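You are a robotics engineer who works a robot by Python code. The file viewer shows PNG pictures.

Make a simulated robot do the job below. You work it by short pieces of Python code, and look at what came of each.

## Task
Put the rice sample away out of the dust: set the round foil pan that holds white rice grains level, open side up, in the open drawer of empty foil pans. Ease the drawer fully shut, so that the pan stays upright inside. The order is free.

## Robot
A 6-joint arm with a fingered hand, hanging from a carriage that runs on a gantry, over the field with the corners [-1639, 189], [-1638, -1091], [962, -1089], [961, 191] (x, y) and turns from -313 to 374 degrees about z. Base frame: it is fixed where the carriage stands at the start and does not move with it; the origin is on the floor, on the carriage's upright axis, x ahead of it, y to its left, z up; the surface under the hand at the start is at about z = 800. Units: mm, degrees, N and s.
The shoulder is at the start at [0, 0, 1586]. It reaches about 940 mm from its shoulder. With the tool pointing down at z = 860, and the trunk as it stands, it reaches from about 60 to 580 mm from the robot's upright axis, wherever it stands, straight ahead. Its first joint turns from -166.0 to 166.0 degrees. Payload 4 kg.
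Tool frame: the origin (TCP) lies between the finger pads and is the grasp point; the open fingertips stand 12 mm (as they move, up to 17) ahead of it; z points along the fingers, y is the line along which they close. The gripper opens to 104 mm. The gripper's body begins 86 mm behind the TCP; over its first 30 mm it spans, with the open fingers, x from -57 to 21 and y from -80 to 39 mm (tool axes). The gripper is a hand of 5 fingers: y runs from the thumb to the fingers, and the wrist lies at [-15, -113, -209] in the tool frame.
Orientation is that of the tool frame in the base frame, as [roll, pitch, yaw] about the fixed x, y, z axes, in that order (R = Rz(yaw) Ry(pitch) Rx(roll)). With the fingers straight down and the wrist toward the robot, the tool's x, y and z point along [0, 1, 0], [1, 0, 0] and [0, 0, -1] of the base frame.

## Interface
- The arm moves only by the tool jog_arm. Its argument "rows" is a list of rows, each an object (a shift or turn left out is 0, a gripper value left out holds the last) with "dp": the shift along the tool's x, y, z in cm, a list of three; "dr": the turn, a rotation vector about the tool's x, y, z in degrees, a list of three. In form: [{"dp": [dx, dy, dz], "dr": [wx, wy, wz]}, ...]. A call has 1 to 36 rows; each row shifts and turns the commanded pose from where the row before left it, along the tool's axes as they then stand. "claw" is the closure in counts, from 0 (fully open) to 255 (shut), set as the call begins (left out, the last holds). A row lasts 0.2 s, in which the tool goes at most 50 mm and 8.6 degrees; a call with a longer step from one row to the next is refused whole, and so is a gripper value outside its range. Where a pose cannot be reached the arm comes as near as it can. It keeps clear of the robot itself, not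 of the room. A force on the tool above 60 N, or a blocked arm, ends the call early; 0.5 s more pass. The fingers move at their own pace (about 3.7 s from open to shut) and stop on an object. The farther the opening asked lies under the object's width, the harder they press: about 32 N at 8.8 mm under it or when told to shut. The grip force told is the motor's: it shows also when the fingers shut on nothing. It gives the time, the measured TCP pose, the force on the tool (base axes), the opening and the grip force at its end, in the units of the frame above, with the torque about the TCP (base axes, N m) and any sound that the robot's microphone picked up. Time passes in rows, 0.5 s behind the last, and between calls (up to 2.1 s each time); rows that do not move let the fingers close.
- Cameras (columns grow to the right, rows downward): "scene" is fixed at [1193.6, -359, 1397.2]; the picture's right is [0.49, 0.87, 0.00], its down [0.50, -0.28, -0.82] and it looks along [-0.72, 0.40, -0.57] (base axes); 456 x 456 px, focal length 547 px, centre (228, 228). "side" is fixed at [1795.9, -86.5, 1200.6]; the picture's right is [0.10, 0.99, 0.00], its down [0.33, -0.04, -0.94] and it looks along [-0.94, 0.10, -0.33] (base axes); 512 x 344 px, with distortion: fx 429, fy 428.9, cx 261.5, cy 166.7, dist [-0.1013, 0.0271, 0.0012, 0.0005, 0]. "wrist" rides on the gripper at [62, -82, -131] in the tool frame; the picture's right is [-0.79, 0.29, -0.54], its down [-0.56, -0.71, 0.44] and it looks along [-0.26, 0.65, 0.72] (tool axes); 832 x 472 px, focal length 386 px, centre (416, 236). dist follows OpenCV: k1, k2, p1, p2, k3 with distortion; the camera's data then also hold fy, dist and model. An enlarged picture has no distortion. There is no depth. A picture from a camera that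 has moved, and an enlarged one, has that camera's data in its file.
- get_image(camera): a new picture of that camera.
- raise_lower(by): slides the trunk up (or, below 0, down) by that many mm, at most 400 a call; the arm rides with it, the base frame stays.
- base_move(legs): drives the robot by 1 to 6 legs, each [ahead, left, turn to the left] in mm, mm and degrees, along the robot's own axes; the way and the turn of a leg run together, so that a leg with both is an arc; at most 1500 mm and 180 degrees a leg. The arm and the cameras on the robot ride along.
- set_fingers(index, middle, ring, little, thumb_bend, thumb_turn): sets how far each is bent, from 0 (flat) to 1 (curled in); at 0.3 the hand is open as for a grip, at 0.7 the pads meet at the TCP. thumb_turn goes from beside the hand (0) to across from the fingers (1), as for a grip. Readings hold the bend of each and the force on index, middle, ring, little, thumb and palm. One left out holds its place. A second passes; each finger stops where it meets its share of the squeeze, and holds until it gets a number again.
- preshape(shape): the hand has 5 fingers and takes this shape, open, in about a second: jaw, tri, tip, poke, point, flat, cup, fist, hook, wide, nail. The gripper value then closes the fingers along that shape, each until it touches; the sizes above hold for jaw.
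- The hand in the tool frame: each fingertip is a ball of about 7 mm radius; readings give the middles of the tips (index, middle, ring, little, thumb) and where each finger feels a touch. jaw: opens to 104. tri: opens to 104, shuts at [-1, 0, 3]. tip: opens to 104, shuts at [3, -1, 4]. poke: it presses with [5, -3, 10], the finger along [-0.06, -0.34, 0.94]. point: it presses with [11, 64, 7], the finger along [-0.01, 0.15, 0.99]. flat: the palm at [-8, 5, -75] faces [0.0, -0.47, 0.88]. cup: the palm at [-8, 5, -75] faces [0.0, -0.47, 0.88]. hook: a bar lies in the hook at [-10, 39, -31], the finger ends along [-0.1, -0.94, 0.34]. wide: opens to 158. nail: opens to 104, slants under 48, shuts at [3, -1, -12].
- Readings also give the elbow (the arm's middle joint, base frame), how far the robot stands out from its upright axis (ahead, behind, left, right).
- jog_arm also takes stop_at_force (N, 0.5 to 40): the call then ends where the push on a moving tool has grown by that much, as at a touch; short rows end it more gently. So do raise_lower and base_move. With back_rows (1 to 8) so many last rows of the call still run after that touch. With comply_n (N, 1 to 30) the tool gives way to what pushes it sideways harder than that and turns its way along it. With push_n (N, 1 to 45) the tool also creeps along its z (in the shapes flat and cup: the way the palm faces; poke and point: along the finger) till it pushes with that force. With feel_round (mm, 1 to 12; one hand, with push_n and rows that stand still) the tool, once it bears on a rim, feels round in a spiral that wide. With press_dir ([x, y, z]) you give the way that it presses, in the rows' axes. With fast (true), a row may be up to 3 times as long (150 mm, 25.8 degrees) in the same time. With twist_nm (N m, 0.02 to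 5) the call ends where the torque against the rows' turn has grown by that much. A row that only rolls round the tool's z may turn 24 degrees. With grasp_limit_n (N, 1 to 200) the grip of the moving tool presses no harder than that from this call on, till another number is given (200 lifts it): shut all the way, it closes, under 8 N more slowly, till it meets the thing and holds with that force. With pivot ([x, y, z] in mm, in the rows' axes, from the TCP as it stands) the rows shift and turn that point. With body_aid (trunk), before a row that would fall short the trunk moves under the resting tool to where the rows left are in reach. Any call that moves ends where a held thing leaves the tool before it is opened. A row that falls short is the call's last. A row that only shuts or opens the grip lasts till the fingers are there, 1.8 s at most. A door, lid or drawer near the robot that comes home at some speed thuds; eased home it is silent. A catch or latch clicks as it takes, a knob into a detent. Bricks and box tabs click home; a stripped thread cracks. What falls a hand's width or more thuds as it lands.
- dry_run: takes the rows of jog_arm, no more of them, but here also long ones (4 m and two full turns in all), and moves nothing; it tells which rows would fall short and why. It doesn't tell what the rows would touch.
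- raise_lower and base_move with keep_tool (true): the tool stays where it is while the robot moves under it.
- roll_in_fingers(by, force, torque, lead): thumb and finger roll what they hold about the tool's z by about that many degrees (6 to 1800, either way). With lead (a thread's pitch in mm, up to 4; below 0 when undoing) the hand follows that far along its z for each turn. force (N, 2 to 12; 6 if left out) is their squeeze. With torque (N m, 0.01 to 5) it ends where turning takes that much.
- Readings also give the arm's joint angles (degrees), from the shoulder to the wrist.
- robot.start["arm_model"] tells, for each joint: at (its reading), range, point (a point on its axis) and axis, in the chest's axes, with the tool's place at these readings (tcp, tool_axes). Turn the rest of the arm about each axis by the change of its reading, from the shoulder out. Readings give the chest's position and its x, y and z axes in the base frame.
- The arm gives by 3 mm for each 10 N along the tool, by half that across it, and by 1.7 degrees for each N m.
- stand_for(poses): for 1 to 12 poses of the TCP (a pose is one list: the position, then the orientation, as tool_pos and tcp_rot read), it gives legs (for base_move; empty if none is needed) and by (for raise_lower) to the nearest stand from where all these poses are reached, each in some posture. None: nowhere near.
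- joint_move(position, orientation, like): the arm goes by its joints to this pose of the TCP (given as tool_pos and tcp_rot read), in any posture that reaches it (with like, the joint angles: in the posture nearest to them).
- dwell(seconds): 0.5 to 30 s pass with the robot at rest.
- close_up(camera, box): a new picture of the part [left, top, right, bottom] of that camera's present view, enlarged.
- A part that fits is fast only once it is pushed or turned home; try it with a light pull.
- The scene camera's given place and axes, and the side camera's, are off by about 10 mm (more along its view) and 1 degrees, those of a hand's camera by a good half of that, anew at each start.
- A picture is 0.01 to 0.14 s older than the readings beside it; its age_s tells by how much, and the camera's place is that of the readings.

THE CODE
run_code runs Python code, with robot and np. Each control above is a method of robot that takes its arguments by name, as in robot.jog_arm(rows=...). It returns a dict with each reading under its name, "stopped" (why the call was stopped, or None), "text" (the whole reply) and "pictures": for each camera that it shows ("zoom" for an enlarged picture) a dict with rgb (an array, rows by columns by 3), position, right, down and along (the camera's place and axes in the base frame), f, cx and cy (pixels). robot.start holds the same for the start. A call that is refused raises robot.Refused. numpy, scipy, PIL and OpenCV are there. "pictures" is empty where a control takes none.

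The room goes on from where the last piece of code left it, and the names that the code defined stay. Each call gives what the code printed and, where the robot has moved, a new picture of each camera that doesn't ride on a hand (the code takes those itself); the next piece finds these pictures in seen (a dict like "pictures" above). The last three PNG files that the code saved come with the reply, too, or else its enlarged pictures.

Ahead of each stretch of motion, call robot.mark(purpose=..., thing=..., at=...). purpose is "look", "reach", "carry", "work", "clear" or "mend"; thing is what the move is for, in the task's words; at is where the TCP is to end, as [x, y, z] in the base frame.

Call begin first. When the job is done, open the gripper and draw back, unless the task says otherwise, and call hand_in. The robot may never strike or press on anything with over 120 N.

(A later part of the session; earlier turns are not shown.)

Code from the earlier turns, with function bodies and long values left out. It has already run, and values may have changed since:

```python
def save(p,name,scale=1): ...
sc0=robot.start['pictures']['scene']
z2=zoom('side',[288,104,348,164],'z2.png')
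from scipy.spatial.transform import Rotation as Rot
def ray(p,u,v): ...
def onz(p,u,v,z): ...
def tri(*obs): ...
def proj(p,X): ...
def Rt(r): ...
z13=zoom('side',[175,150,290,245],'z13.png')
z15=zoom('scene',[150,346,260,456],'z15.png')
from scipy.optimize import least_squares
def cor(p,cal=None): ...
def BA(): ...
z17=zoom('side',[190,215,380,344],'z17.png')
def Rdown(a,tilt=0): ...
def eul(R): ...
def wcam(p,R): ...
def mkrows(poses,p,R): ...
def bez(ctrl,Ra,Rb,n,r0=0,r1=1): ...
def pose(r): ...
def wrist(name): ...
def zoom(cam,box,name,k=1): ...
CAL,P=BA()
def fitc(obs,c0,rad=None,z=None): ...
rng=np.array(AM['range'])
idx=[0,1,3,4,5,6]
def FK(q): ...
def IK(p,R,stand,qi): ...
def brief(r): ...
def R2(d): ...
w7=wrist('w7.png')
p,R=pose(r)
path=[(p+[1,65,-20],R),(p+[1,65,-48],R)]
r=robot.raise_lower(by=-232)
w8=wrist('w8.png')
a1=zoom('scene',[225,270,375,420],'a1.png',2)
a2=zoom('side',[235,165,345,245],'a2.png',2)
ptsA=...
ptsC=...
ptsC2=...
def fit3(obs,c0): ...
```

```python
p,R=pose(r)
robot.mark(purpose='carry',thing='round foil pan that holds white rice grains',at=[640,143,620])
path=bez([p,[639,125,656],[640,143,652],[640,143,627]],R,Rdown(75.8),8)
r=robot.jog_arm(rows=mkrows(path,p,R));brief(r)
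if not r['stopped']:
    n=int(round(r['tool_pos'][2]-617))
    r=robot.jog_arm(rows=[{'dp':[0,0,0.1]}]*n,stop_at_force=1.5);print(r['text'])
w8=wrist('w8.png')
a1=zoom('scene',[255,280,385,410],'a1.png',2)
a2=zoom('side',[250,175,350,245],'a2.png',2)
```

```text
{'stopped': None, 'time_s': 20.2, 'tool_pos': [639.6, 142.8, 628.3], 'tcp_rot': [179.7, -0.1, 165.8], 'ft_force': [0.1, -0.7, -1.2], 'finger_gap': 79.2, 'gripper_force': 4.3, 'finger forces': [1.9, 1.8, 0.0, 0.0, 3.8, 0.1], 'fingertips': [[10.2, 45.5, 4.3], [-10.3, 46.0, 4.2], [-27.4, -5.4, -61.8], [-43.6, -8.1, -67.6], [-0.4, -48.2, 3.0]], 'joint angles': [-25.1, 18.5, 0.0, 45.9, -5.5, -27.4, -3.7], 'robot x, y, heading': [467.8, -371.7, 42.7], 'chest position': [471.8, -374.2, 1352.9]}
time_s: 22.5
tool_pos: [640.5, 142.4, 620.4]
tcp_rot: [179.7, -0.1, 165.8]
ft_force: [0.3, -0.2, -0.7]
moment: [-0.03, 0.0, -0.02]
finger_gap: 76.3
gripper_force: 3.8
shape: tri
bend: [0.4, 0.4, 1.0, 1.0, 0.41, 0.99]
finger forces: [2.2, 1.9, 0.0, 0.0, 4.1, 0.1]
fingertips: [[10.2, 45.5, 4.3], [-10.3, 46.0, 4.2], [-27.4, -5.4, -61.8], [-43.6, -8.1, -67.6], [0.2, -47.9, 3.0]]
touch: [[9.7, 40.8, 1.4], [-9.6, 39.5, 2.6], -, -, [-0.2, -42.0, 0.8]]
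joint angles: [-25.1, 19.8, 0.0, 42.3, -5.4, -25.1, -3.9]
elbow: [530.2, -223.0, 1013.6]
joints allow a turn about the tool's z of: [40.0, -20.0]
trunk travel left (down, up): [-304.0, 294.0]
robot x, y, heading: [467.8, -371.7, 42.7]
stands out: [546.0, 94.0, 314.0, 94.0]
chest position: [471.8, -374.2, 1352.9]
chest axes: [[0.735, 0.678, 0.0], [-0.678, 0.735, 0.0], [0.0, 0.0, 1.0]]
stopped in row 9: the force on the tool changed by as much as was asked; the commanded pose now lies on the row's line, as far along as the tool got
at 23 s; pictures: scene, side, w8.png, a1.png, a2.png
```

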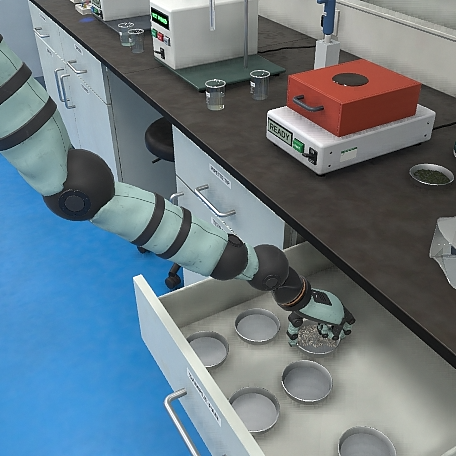

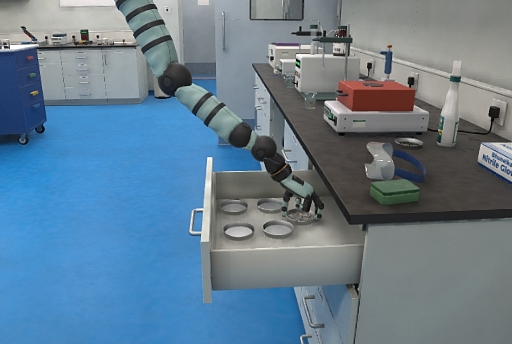

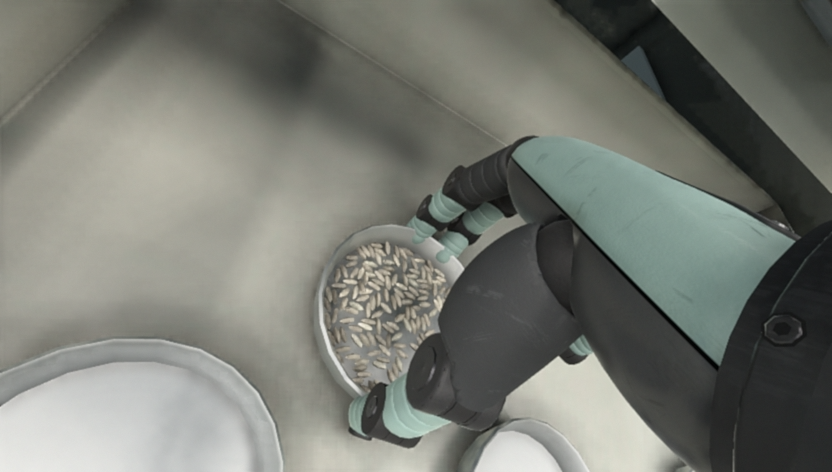

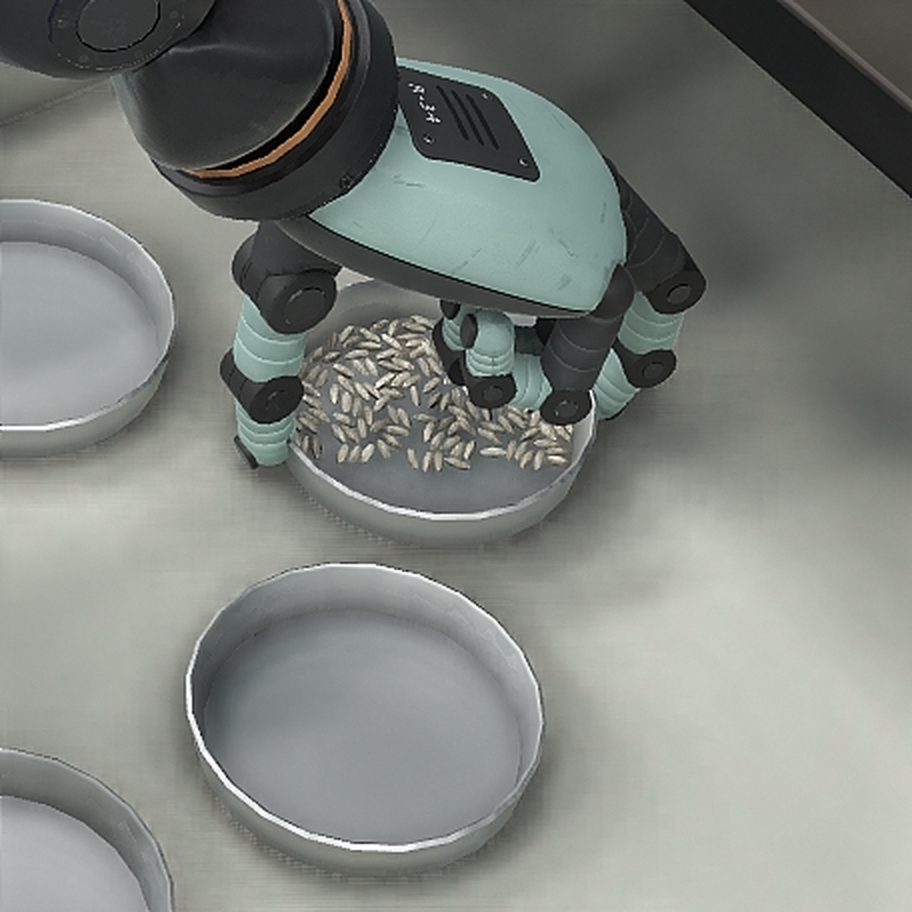

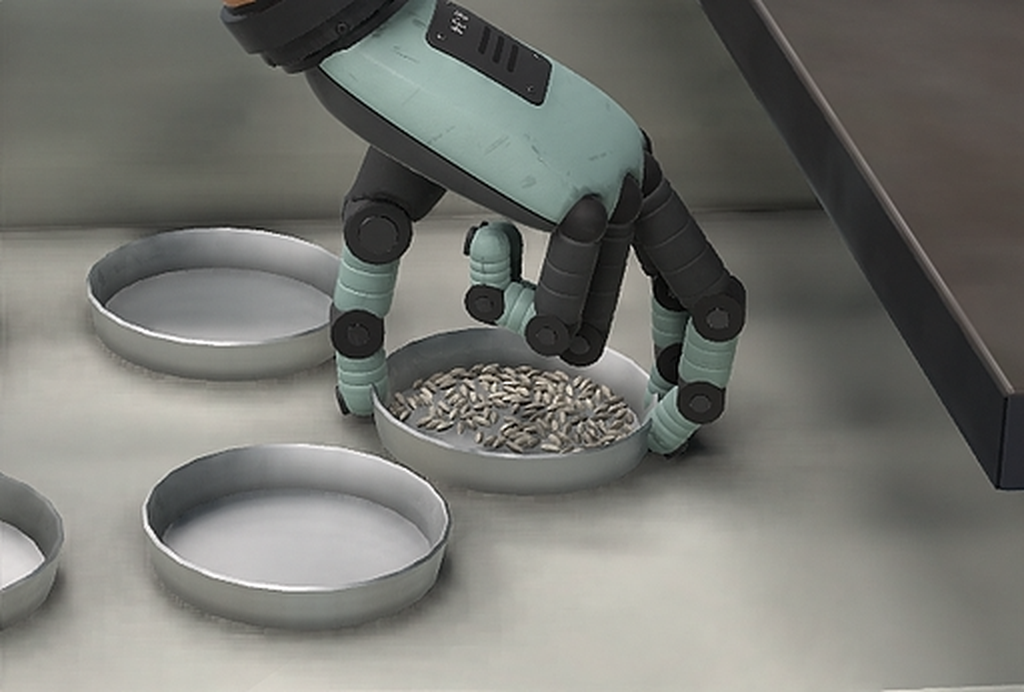

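```python
from scipy.interpolate import PchipInterpolator, CubicSpline
r_place=r
print('handle',P['hc'],onz(cor(z13),212/2,603/2,P['hc'][2]))
print('neighbour front/handle',tri((sc0,222,215),(z2,80,328)),tri((sc0,234,212.5),(z2,133,328)))
st=np.array(list(r['chest position'])+[r['robot x, y, heading'][2]])
def spl(W,n):
    W=np.array(W,float);d=np.r_[0,np.cumsum(np.linalg.norm(np.diff(W,axis=0),axis=1))]
    cs=CubicSpline(d/d[-1],W,bc_type='natural')
    v=np.minimum(1,np.minimum(np.arange(1,n+1)/5,np.arange(n,0,-1)/5));u=np.cumsum(v)/v.sum()
    return cs(u),u
p,R=pose(r)
C,u=spl([p,[640,139,650],[641,95,695],[645,30,755],[652,-50,785],[662,-130,793],[676,-210,780],[692,-262,730],[703,-274,670],[708,-268,627]],24)
def nearest(pp,Rw,qi):
    Rb=Rot.from_euler('z',st[3],degrees=True).as_matrix();pl=Rb.T@(pp-st[:3]);Rl=Rb.T@Rw
    lo=rng[idx,0].copy();hi=rng[idx,1].copy();lo[3]=-80
    def res(x):
        q=np.zeros(7);q[idx]=x;a,b,_=FK(q);return np.r_[20*(a-pl),200*Rot.from_matrix(Rl.T@b).as_rotvec()]
    so=least_squares(res,np.clip(qi[idx],lo+.1,hi-.1),bounds=(lo,hi));q=np.zeros(7);q[idx]=so.x
    return q,Rb@FK(q)[1]
q=np.array(r['joint angles']);path=[]
for c,uu in zip(C,u):
    Rw=Rdown(75.8+2*uu);q,Rn=nearest(c,Rw,q);Rn=Rot.from_matrix(Rn).as_matrix();path.append((c,Rn))
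    print(c.round(0),q.round(0),Rot.from_matrix(Rw.T@Rn).as_rotvec(degrees=True).round(1),'tip',(c+Rn@[0,66,11]).round(0),'pip',(c+Rn@[11,74,-40]).round(0),'thumb',(c+Rn@[0,-66,10]).round(0))
rows_exit=mkrows(path,p,R)
pe,Re=path[-1]
print(robot.dry_run(rows=rows_exit+mkrows([(pe+[0,60*k,0],Re) for k in range(1,7)],pe,Re))['text'])
```

```text
handle [ 655.82 -175.85  651.95] [ 790.61 -176.63  651.95]
neighbour front/handle (array([195.5, 183.7, 646.9]), [3.5, 3.5]) (array([194.2, 220.2, 643.7]), [5.4, 5.4])
[640. 142. 627.] [-25.  19.   0.  46.  -5. -28.  -4.] [-0.  0.  0.] tip [657. 206. 616.] pip [648. 217. 667.] thumb [624.  78. 617.]
[640. 141. 639.] [-25.  17.   0.  51.  -6. -31.  -3.] [ 0. -0.  0.] tip [656. 205. 628.] pip [648. 216. 679.] thumb [624.  77. 629.]
[640. 136. 656.] [-25.  14.   0.  58.  -6. -36.  -3.] [-0.  0.  0.] tip [656. 200. 645.] pip [647. 211. 696.] thumb [624.  72. 646.]
[640. 121. 674.] [-24.  10.   0.  67.  -8. -41.  -3.] [-0.  0.  0.] tip [656. 185. 663.] pip [647. 196. 714.] thumb [624.  57. 664.]
[641.  96. 694.] [-22.   6.   0.  77. -10. -46.  -2.] [-0. -0. -0.] tip [657. 160. 683.] pip [648. 170. 734.] thumb [625.  32. 684.]
[642.  73. 716.] [-19.   2.   0.  85. -13. -50.  -1.] [ 0. -0.  0.] tip [658. 137. 705.] pip [649. 147. 756.] thumb [626.   9. 706.]
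[643.  52. 737.] [-16.  -1.   0.  93. -18. -54.   1.] [ 0. -0.  0.] tip [659. 116. 726.] pip [650. 126. 777.] thumb [628. -13. 727.]
[645.  29. 756.] [-13.  -4.   0.  99. -24. -58.   3.] [ 0. -0.  0.] tip [661.  93. 745.] pip [652. 103. 796.] thumb [630. -36. 746.]
[647.   2. 770.] [ -8.  -7.   0. 105. -32. -60.   7.] [-0. -0. -0.] tip [663.  66. 759.] pip [654.  77. 810.] thumb [632. -62. 760.]
[650. -27. 780.] [ -1. -10.   0. 109. -41. -61.  10.] [-0.  0.  0.] tip [665.  37. 769.] pip [656.  47. 820.] thumb [634. -91. 770.]
[653. -57. 786.] [  6. -12.   0. 112. -52. -61.  14.] [-0.  0.  0.] tip [668.   7. 775.] pip [659.  17. 826.] thumb [ 638. -122.  776.]
[656. -87. 791.] [ 14. -13.   0. 115. -64. -60.  18.] [0. 0. 0.] tip [671. -23. 780.] pip [662. -13. 831.] thumb [ 641. -152.  781.]
[ 660. -118.  793.] [ 23. -14.   0. 117. -75. -58.  21.] [ 0. -0. -0.] tip [675. -53. 782.] pip [666. -43. 833.] thumb [ 645. -182.  783.]
[ 665. -148.  793.] [ 32. -16.   0. 119. -80. -57.  18.] [-0.3 -1.5  1. ] tip [681. -84. 782.] pip [671. -74. 833.] thumb [ 649. -212.  782.]
[ 670. -178.  790.] [ 39. -20.   0. 121. -80. -56.  11.] [ 0.  -4.3  2.9] tip [ 688. -115.  779.] pip [ 676. -103.  829.] thumb [ 652. -242.  780.]
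[ 675. -207.  781.] [ 47. -22.   0. 121. -80. -56.   4.] [ 1.4 -6.6  4.4] tip [ 696. -145.  769.] pip [ 683. -131.  818.] thumb [ 657. -271.  773.]
[ 682. -233.  766.] [ 54. -22.   0. 118. -80. -56.  -4.] [ 3.  -7.7  5.2] tip [ 704. -171.  752.] pip [ 690. -156.  800.] thumb [ 663. -296.  759.]
[ 689. -254.  744.] [ 59. -21.   0. 113. -80. -56. -10.] [ 4.1 -7.5  5.1] tip [ 710. -192.  728.] pip [ 697. -176.  777.] thumb [ 669. -317.  738.]
[ 695. -268.  717.] [ 63. -19.   0. 106. -80. -56. -16.] [ 4.  -5.9  4.1] tip [ 715. -205.  702.] pip [ 702. -190.  751.] thumb [ 677. -332.  711.]
[ 700. -274.  687.] [ 65. -15.   0.  96. -80. -55. -22.] [ 2.6 -3.1  2.3] tip [ 718. -210.  673.] pip [ 707. -197.  723.] thumb [ 684. -338.  680.]
[ 704. -274.  663.] [ 66. -11.   0.  86. -80. -53. -26.] [ 0.3 -0.3  0.2] tip [ 718. -209.  652.] pip [ 709. -199.  703.] thumb [ 690. -338.  653.]
[ 706. -271.  645.] [ 65. -10.   0.  81. -75. -52. -31.] [-0.  0.  0.] tip [ 720. -207.  634.] pip [ 711. -197.  685.] thumb [ 692. -336.  635.]
[ 707. -269.  633.] [ 64.  -9.   0.  78. -71. -51. -35.] [ 0. -0.  0.] tip [ 721. -205.  622.] pip [ 712. -194.  673.] thumb [ 693. -334.  623.]
[ 708. -268.  627.] [ 64.  -9.   0.  77. -69. -51. -37.] [-0.  0. -0.] tip [ 722. -203.  616.] pip [ 713. -193.  667.] thumb [ 694. -333.  617.]
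every row is in reach
fingertips at the last pose, as now bent (base frame): [[707.0, 139.0, 623.0], [727.0, 135.0, 623.0], [732.0, 82.0, 689.0], [747.0, 76.0, 695.0], [697.0, 45.0, 624.0]]
at 23 s; pictures: scene, side
```

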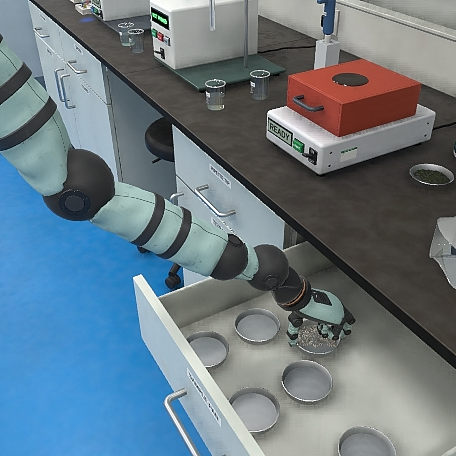

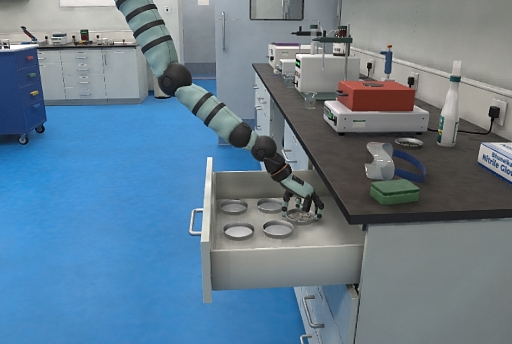

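```python
robot.mark(purpose='clear',thing='round foil pan that holds white rice grains',at=[640,142,620])
r=robot.jog_arm(rows=[{'dp':[0,0,0]}],claw=0);brief(r)
if r['finger_gap']>98 and not r['stopped']:
    robot.mark(purpose='reach',thing='drawer of empty foil pans',at=[708,-268,627])
    r=robot.jog_arm(rows=rows_exit,grasp_limit_n=200);print(r['text'])
w8=wrist('w8.png')
a1=zoom('scene',[255,280,385,410],'a1.png',2)
a2=zoom('side',[130,170,250,260],'a2.png',2)
```

```text
{'stopped': None, 'time_s': 23.9, 'tool_pos': [639.7, 143.6, 619.8], 'tcp_rot': [179.7, -0.1, 165.8], 'ft_force': [0.2, 0.4, -0.3], 'finger_gap': 102.0, 'gripper_force': 0.1, 'finger forces': [0.0, 0.0, 0.0, 0.0, 0.0, 0.0], 'fingertips': [[10.4, 56.7, 3.1], [-9.9, 58.8, 3.5], [-25.7, -6.5, -56.3], [-41.3, -9.5, -62.7], [0.4, -59.3, 2.4]], 'joint angles': [-25.3, 19.9, 0.0, 42.3, -5.3, -25.1, -3.8], 'robot x, y, heading': [467.8, -371.7, 42.7], 'chest position': [471.8, -374.2, 1352.9]}
time_s: 29.0
tool_pos: [706.8, -266.5, 629.7]
tcp_rot: [-179.8, 0.0, 167.7]
ft_force: [0.5, 0.6, -0.2]
moment: [0.02, -0.02, 0.0]
finger_gap: 103.4
gripper_force: 0.0
shape: tri
bend: [0.3, 0.3, 0.95, 0.96, 0.29, 0.98]
finger forces: [0.1, 0.0, 0.0, 0.1, 0.0, 0.1]
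fingertips: [[11.0, 58.3, 2.9], [-9.9, 58.8, 3.5], [-25.7, -6.5, -56.3], [-41.3, -10.1, -61.8], [0.6, -59.9, 1.2]]
joint angles: [63.2, -9.5, 0.0, 77.3, -69.4, -50.7, -36.1]
elbow: [445.7, -365.9, 978.0]
joints allow a turn about the tool's z of: [120.0, -20.0]
trunk travel left (down, up): [-304.0, 294.0]
robot x, y, heading: [467.8, -371.7, 42.7]
stands out: [319.0, 95.0, 104.0, 223.0]
chest position: [471.7, -374.2, 1352.9]
chest axes: [[0.735, 0.678, 0.0], [-0.678, 0.735, 0.0001], [0.0, 0.0, 1.0]]
at 29 s; pictures: scene, side, w8.png, a1.png, a2.png
```

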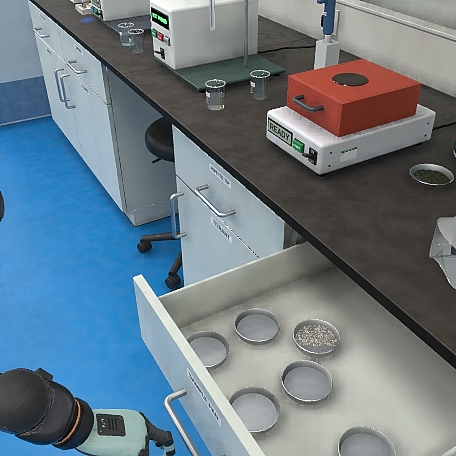

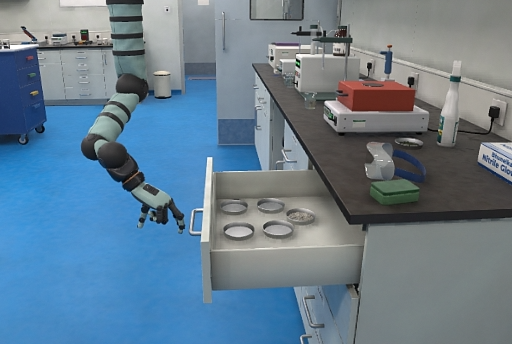

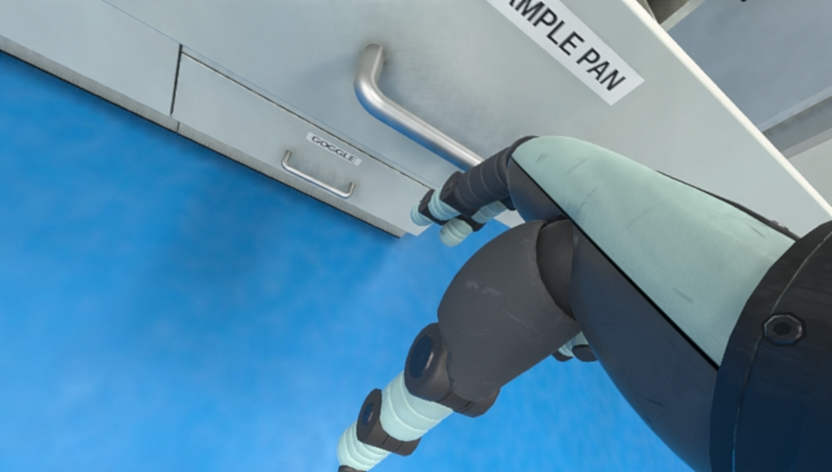

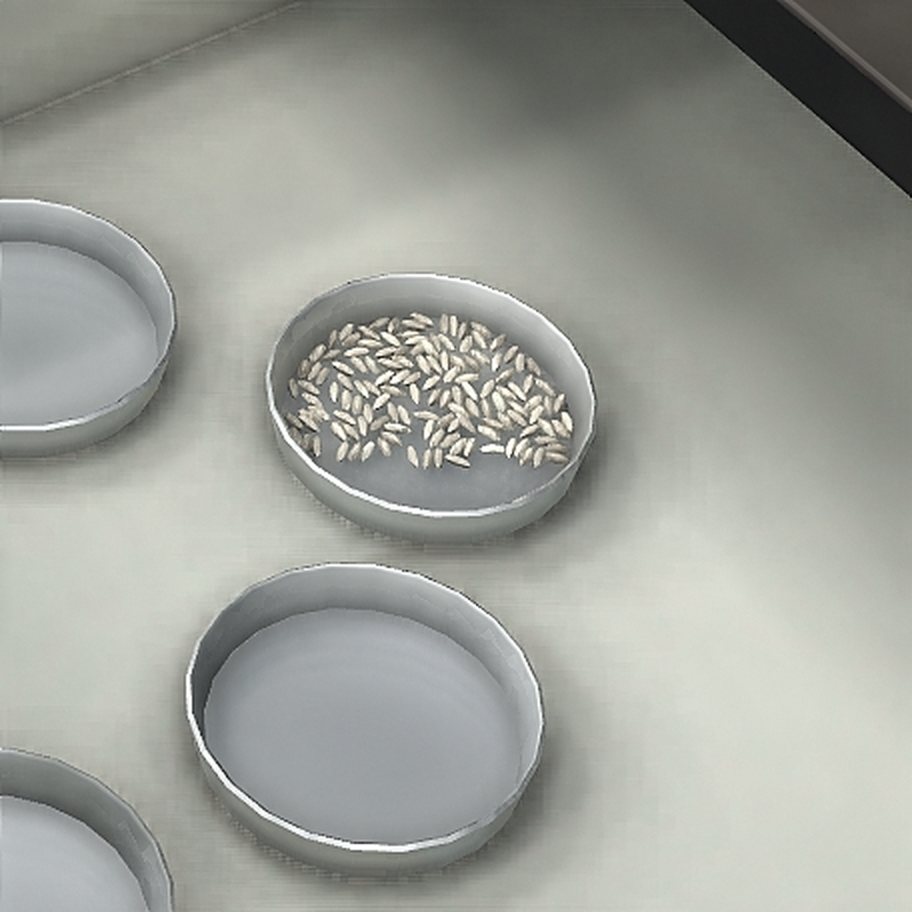

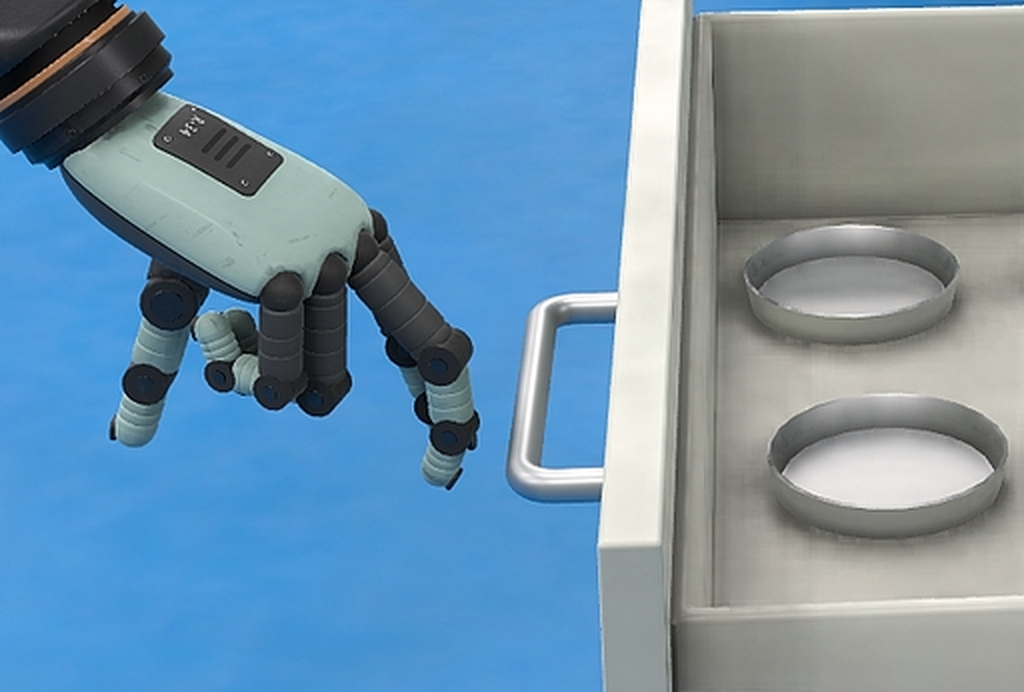

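```python
print('handle',tri((cor(w8),366,88),(cor(z15),70,230),(cor(z13),117,220.5)))
print('closed neighbour',tri((cor(sc0),222,215),(cor(z2),80,328)),tri((cor(sc0),234,212.5),(cor(z2),133,328)))
o,d=ray(cor(z17),860/2,442/2);print('lower drawer face',o+d*(1002-o[0])/d[0]);o,d=ray(cor(z17),69/2,142/2);print('this face',o+d*(1002-o[0])/d[0])
p,R=pose(r)
steps=np.r_[2,3,4,4,4,5,7,9,11,13,[15]*15,13,11,9,7,5]
print(steps.sum(),len(steps))
robot.mark(purpose='work',thing='drawer of empty foil pans',at=[708,80,628])
path=[(p+[0,y,0],R) for y in np.cumsum(steps)]
r=robot.jog_arm(rows=mkrows(path,p,R));print(r['text'])
w8=wrist('w8.png')
a2=zoom('side',[265,160,385,300],'a2.png',2)
```

```text
handle (array([ 654. , -175.1,  652. ]), [2.9, 1.6, 1.4])
closed neighbour (array([228. , 164.8, 652.2]), [1.4, 1.4]) (array([228.3, 199.9, 649.9]), [0.8, 0.8])
lower drawer face [1002.    199.45  580.84]
this face [1002.   -139.96  744.65]
332 30
time_s: 35.5
tool_pos: [706.7, 64.6, 627.5]
tcp_rot: [-179.9, 0.1, 167.5]
ft_force: [-0.2, -2.6, 0.0]
moment: [0.04, 0.02, -0.08]
finger_gap: 103.4
gripper_force: 0.0
shape: tri
bend: [0.3, 0.3, 0.95, 0.96, 0.29, 0.98]
finger forces: [0.1, 2.2, 0.0, 0.0, 0.1, 0.0]
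fingertips: [[11.0, 58.3, 2.9], [-9.6, 60.7, 4.2], [-25.7, -6.5, -56.3], [-41.3, -10.1, -61.8], [0.6, -59.9, 1.2]]
touch: [-, [-7.2, 73.0, -21.1], -, -, -]
joint angles: [-9.1, 11.6, 0.0, 56.2, -17.9, -32.4, -11.2]
elbow: [541.7, -285.9, 995.2]
joints allow a turn about the tool's z of: [80.0, -30.0]
trunk travel left (down, up): [-304.0, 294.0]
robot x, y, heading: [467.8, -371.7, 42.7]
stands out: [543.0, 94.0, 216.0, 94.0]
chest position: [471.8, -374.6, 1352.9]
chest axes: [[0.735, 0.678, -0.0003], [-0.678, 0.735, -0.0004], [0.0, 0.0004, 1.0]]
at 35 s; pictures: scene, side, w8.png, a2.png
```

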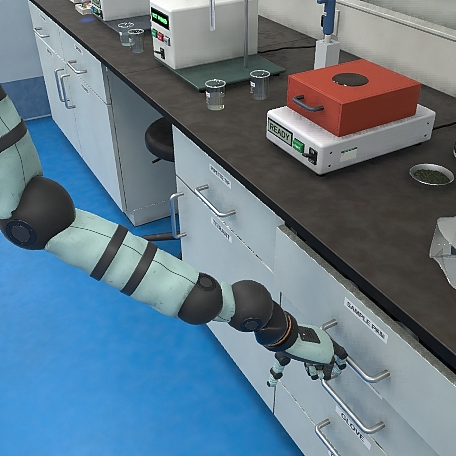

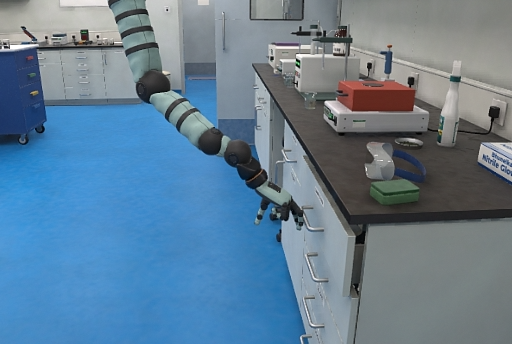

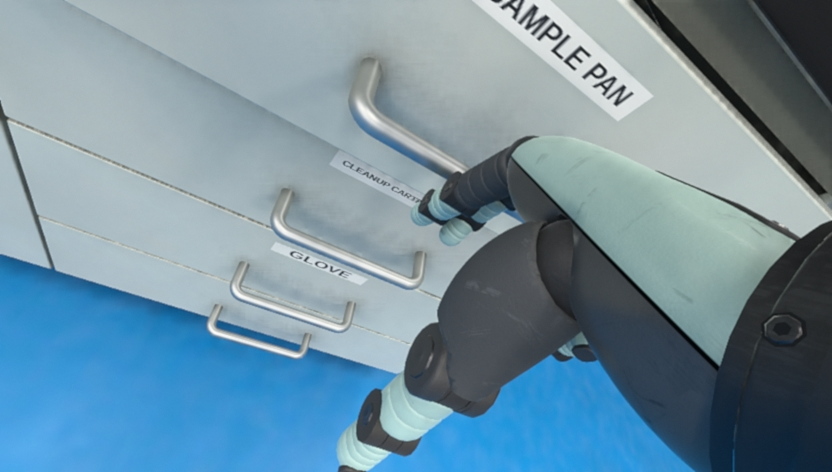

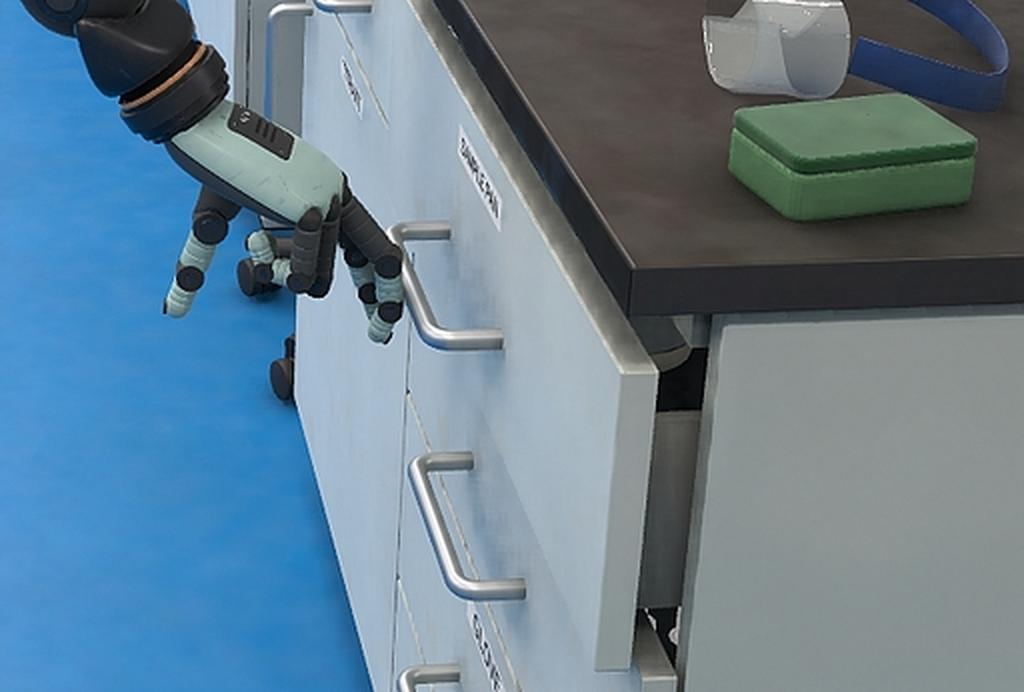

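```python
p,R=pose(r)
robot.mark(purpose='work',thing='drawer of empty foil pans',at=[707,90,628])
steps=np.r_[3,3,3,3,3,2.5,2,2,[1.5]*9]
path=[(p+[0,y,0],R) for y in np.cumsum(steps)]
r=robot.jog_arm(rows=mkrows(path,p,R),stop_at_force=8);print(r['text'])
w8=wrist('w8.png')
a1=zoom('scene',[240,200,340,300],'a1.png',2)
a2=zoom('side',[305,210,395,310],'a2.png',2)
```

```text
time_s: 39.0
tool_pos: [707.0, 90.4, 626.2]
tcp_rot: [-179.9, 0.0, 167.4]
ft_force: [-0.7, -6.0, -0.5]
moment: [0.14, -0.01, -0.15]
finger_gap: 103.4
gripper_force: 0.1
shape: tri
bend: [0.3, 0.3, 0.95, 0.96, 0.29, 0.98]
finger forces: [0.0, 6.1, 0.0, 0.0, 0.1, 0.0]
fingertips: [[11.0, 58.3, 2.9], [-10.0, 58.2, 5.4], [-25.7, -6.5, -56.3], [-41.3, -10.1, -61.8], [0.6, -59.9, 1.2]]
touch: [-, [-8.8, 72.0, -22.8], -, -, -]
joint angles: [-11.7, 16.1, 0.0, 49.6, -15.7, -30.0, -10.8]
elbow: [551.7, -259.8, 1003.6]
joints allow a turn about the tool's z of: [60.0, -20.0]
trunk travel left (down, up): [-304.0, 294.0]
robot x, y, heading: [467.8, -371.7, 42.7]
stands out: [560.0, 94.0, 234.0, 94.0]
chest position: [471.2, -374.3, 1353.4]
chest axes: [[0.735, 0.678, -0.0008], [-0.678, 0.735, -0.0008], [0.0001, 0.0011, 1.0]]
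heard: click
stopped in row 15: the force on the tool changed by as much as was asked; the commanded pose now lies on the row's line, as far along as the tool got
at 39 s; pictures: scene, side, w8.png, a1.png, a2.png
```

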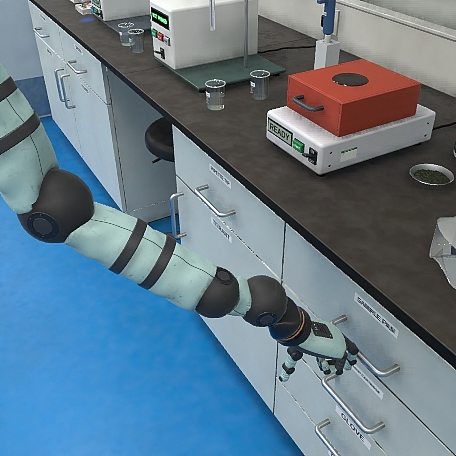

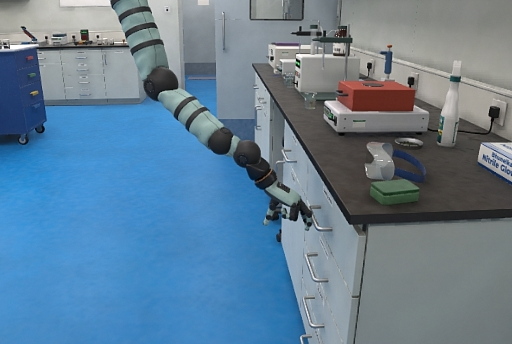

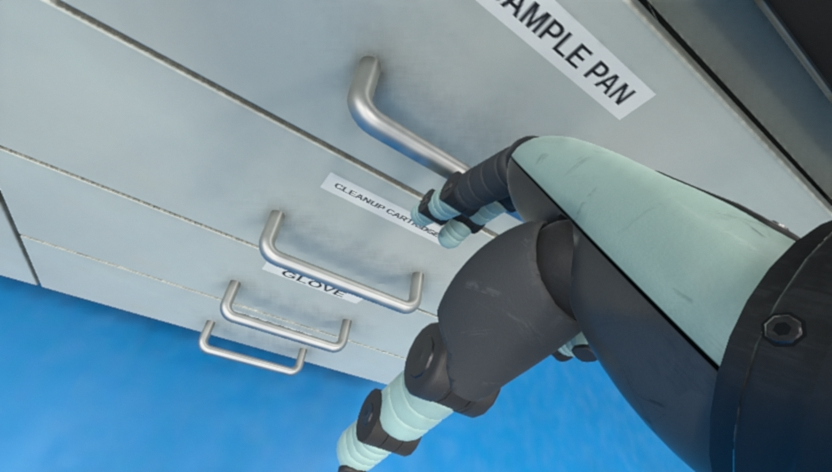

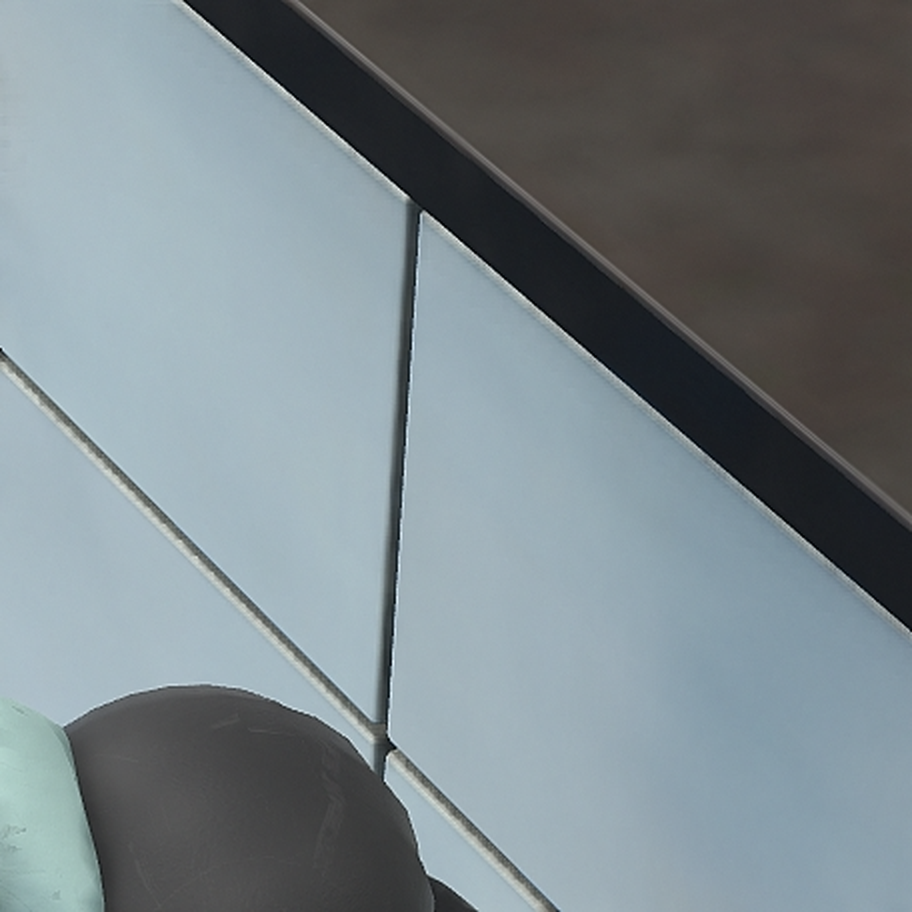

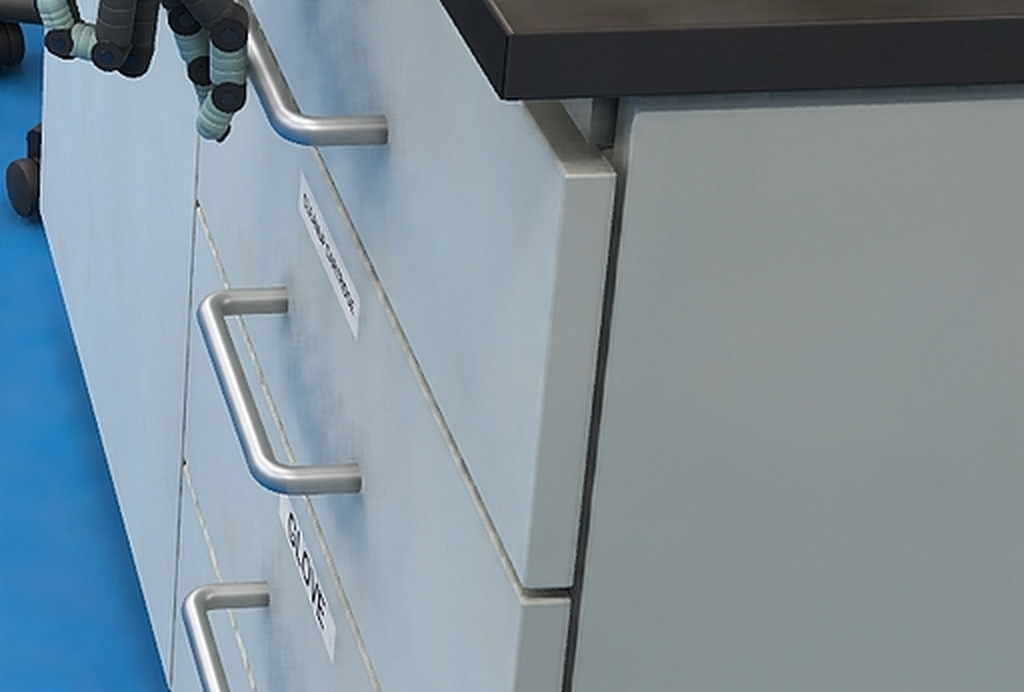

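```python
p,R=pose(r)
robot.mark(purpose='clear',thing='drawer of empty foil pans',at=[702,-30,650])
path=bez([p,p+[0,-60,0],[702,-30,650]],R,R,7)
r=robot.jog_arm(rows=mkrows(path,p,R));print(r['text'])
a1=zoom('scene',[255,40,456,241],'a1.png',2)
a2=zoom('side',[305,210,395,310],'a2.png',2)
```

```text
time_s: 40.9
tool_pos: [702.1, -26.8, 652.0]
tcp_rot: [-179.8, 0.1, 167.7]
ft_force: [-0.2, -1.3, -0.4]
moment: [-0.02, 0.0, -0.03]
finger_gap: 103.6
gripper_force: 0.1
shape: tri
bend: [0.3, 0.3, 0.95, 0.96, 0.29, 0.98]
finger forces: [0.0, 0.0, 0.0, 0.0, 0.1, 0.0]
fingertips: [[11.0, 58.3, 2.9], [-9.8, 58.6, 3.7], [-25.7, -6.5, -56.3], [-41.3, -10.1, -61.8], [0.6, -59.9, 1.2]]
joint angles: [3.0, -2.0, 0.0, 77.4, -29.2, -40.9, -11.9]
elbow: [488.0, -356.2, 977.2]
joints allow a turn about the tool's z of: [130.0, -70.0]
trunk travel left (down, up): [-304.0, 294.0]
robot x, y, heading: [467.7, -371.7, 42.7]
stands out: [478.0, 94.0, 151.0, 94.0]
chest position: [471.4, -373.7, 1354.2]
chest axes: [[0.735, 0.678, 0.0], [-0.678, 0.735, 0.0], [0.0, 0.0, 1.0]]
at 41 s; pictures: scene, side, a1.png, a2.png
```

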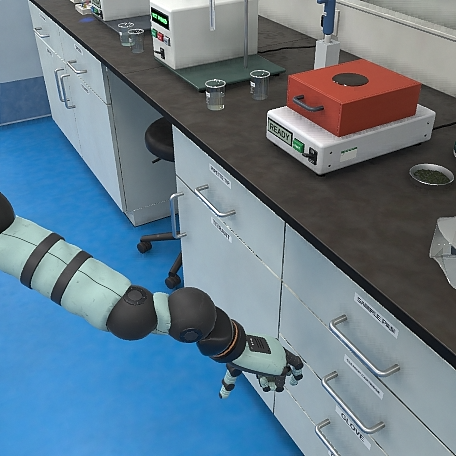

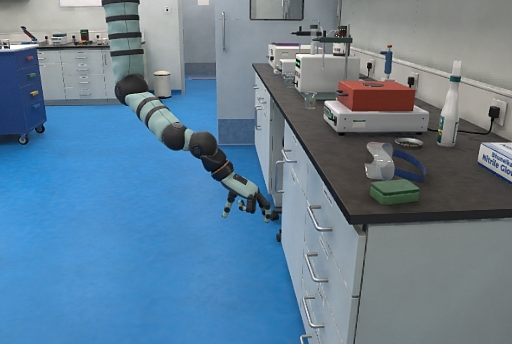

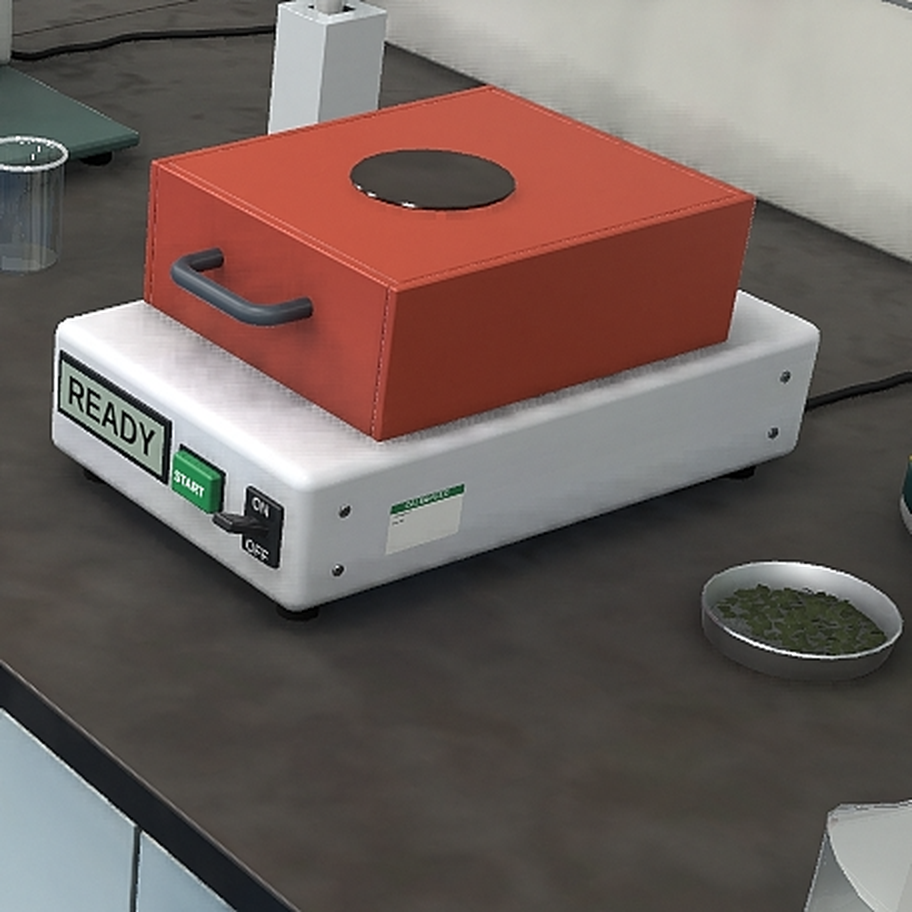

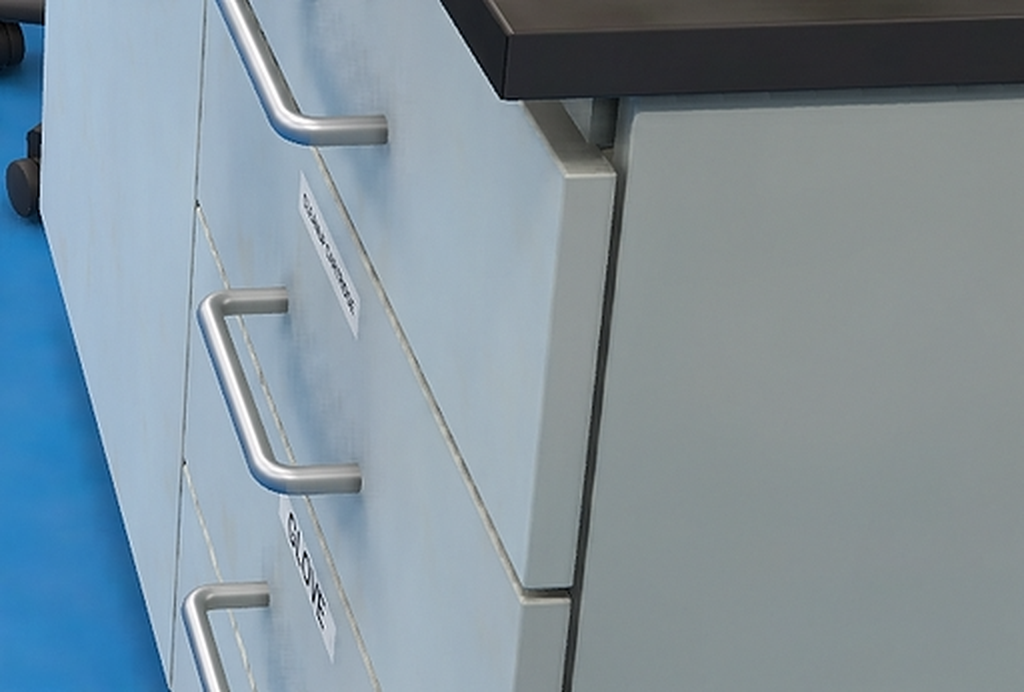

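Request:
hand_in()

```text
Handed in.
```

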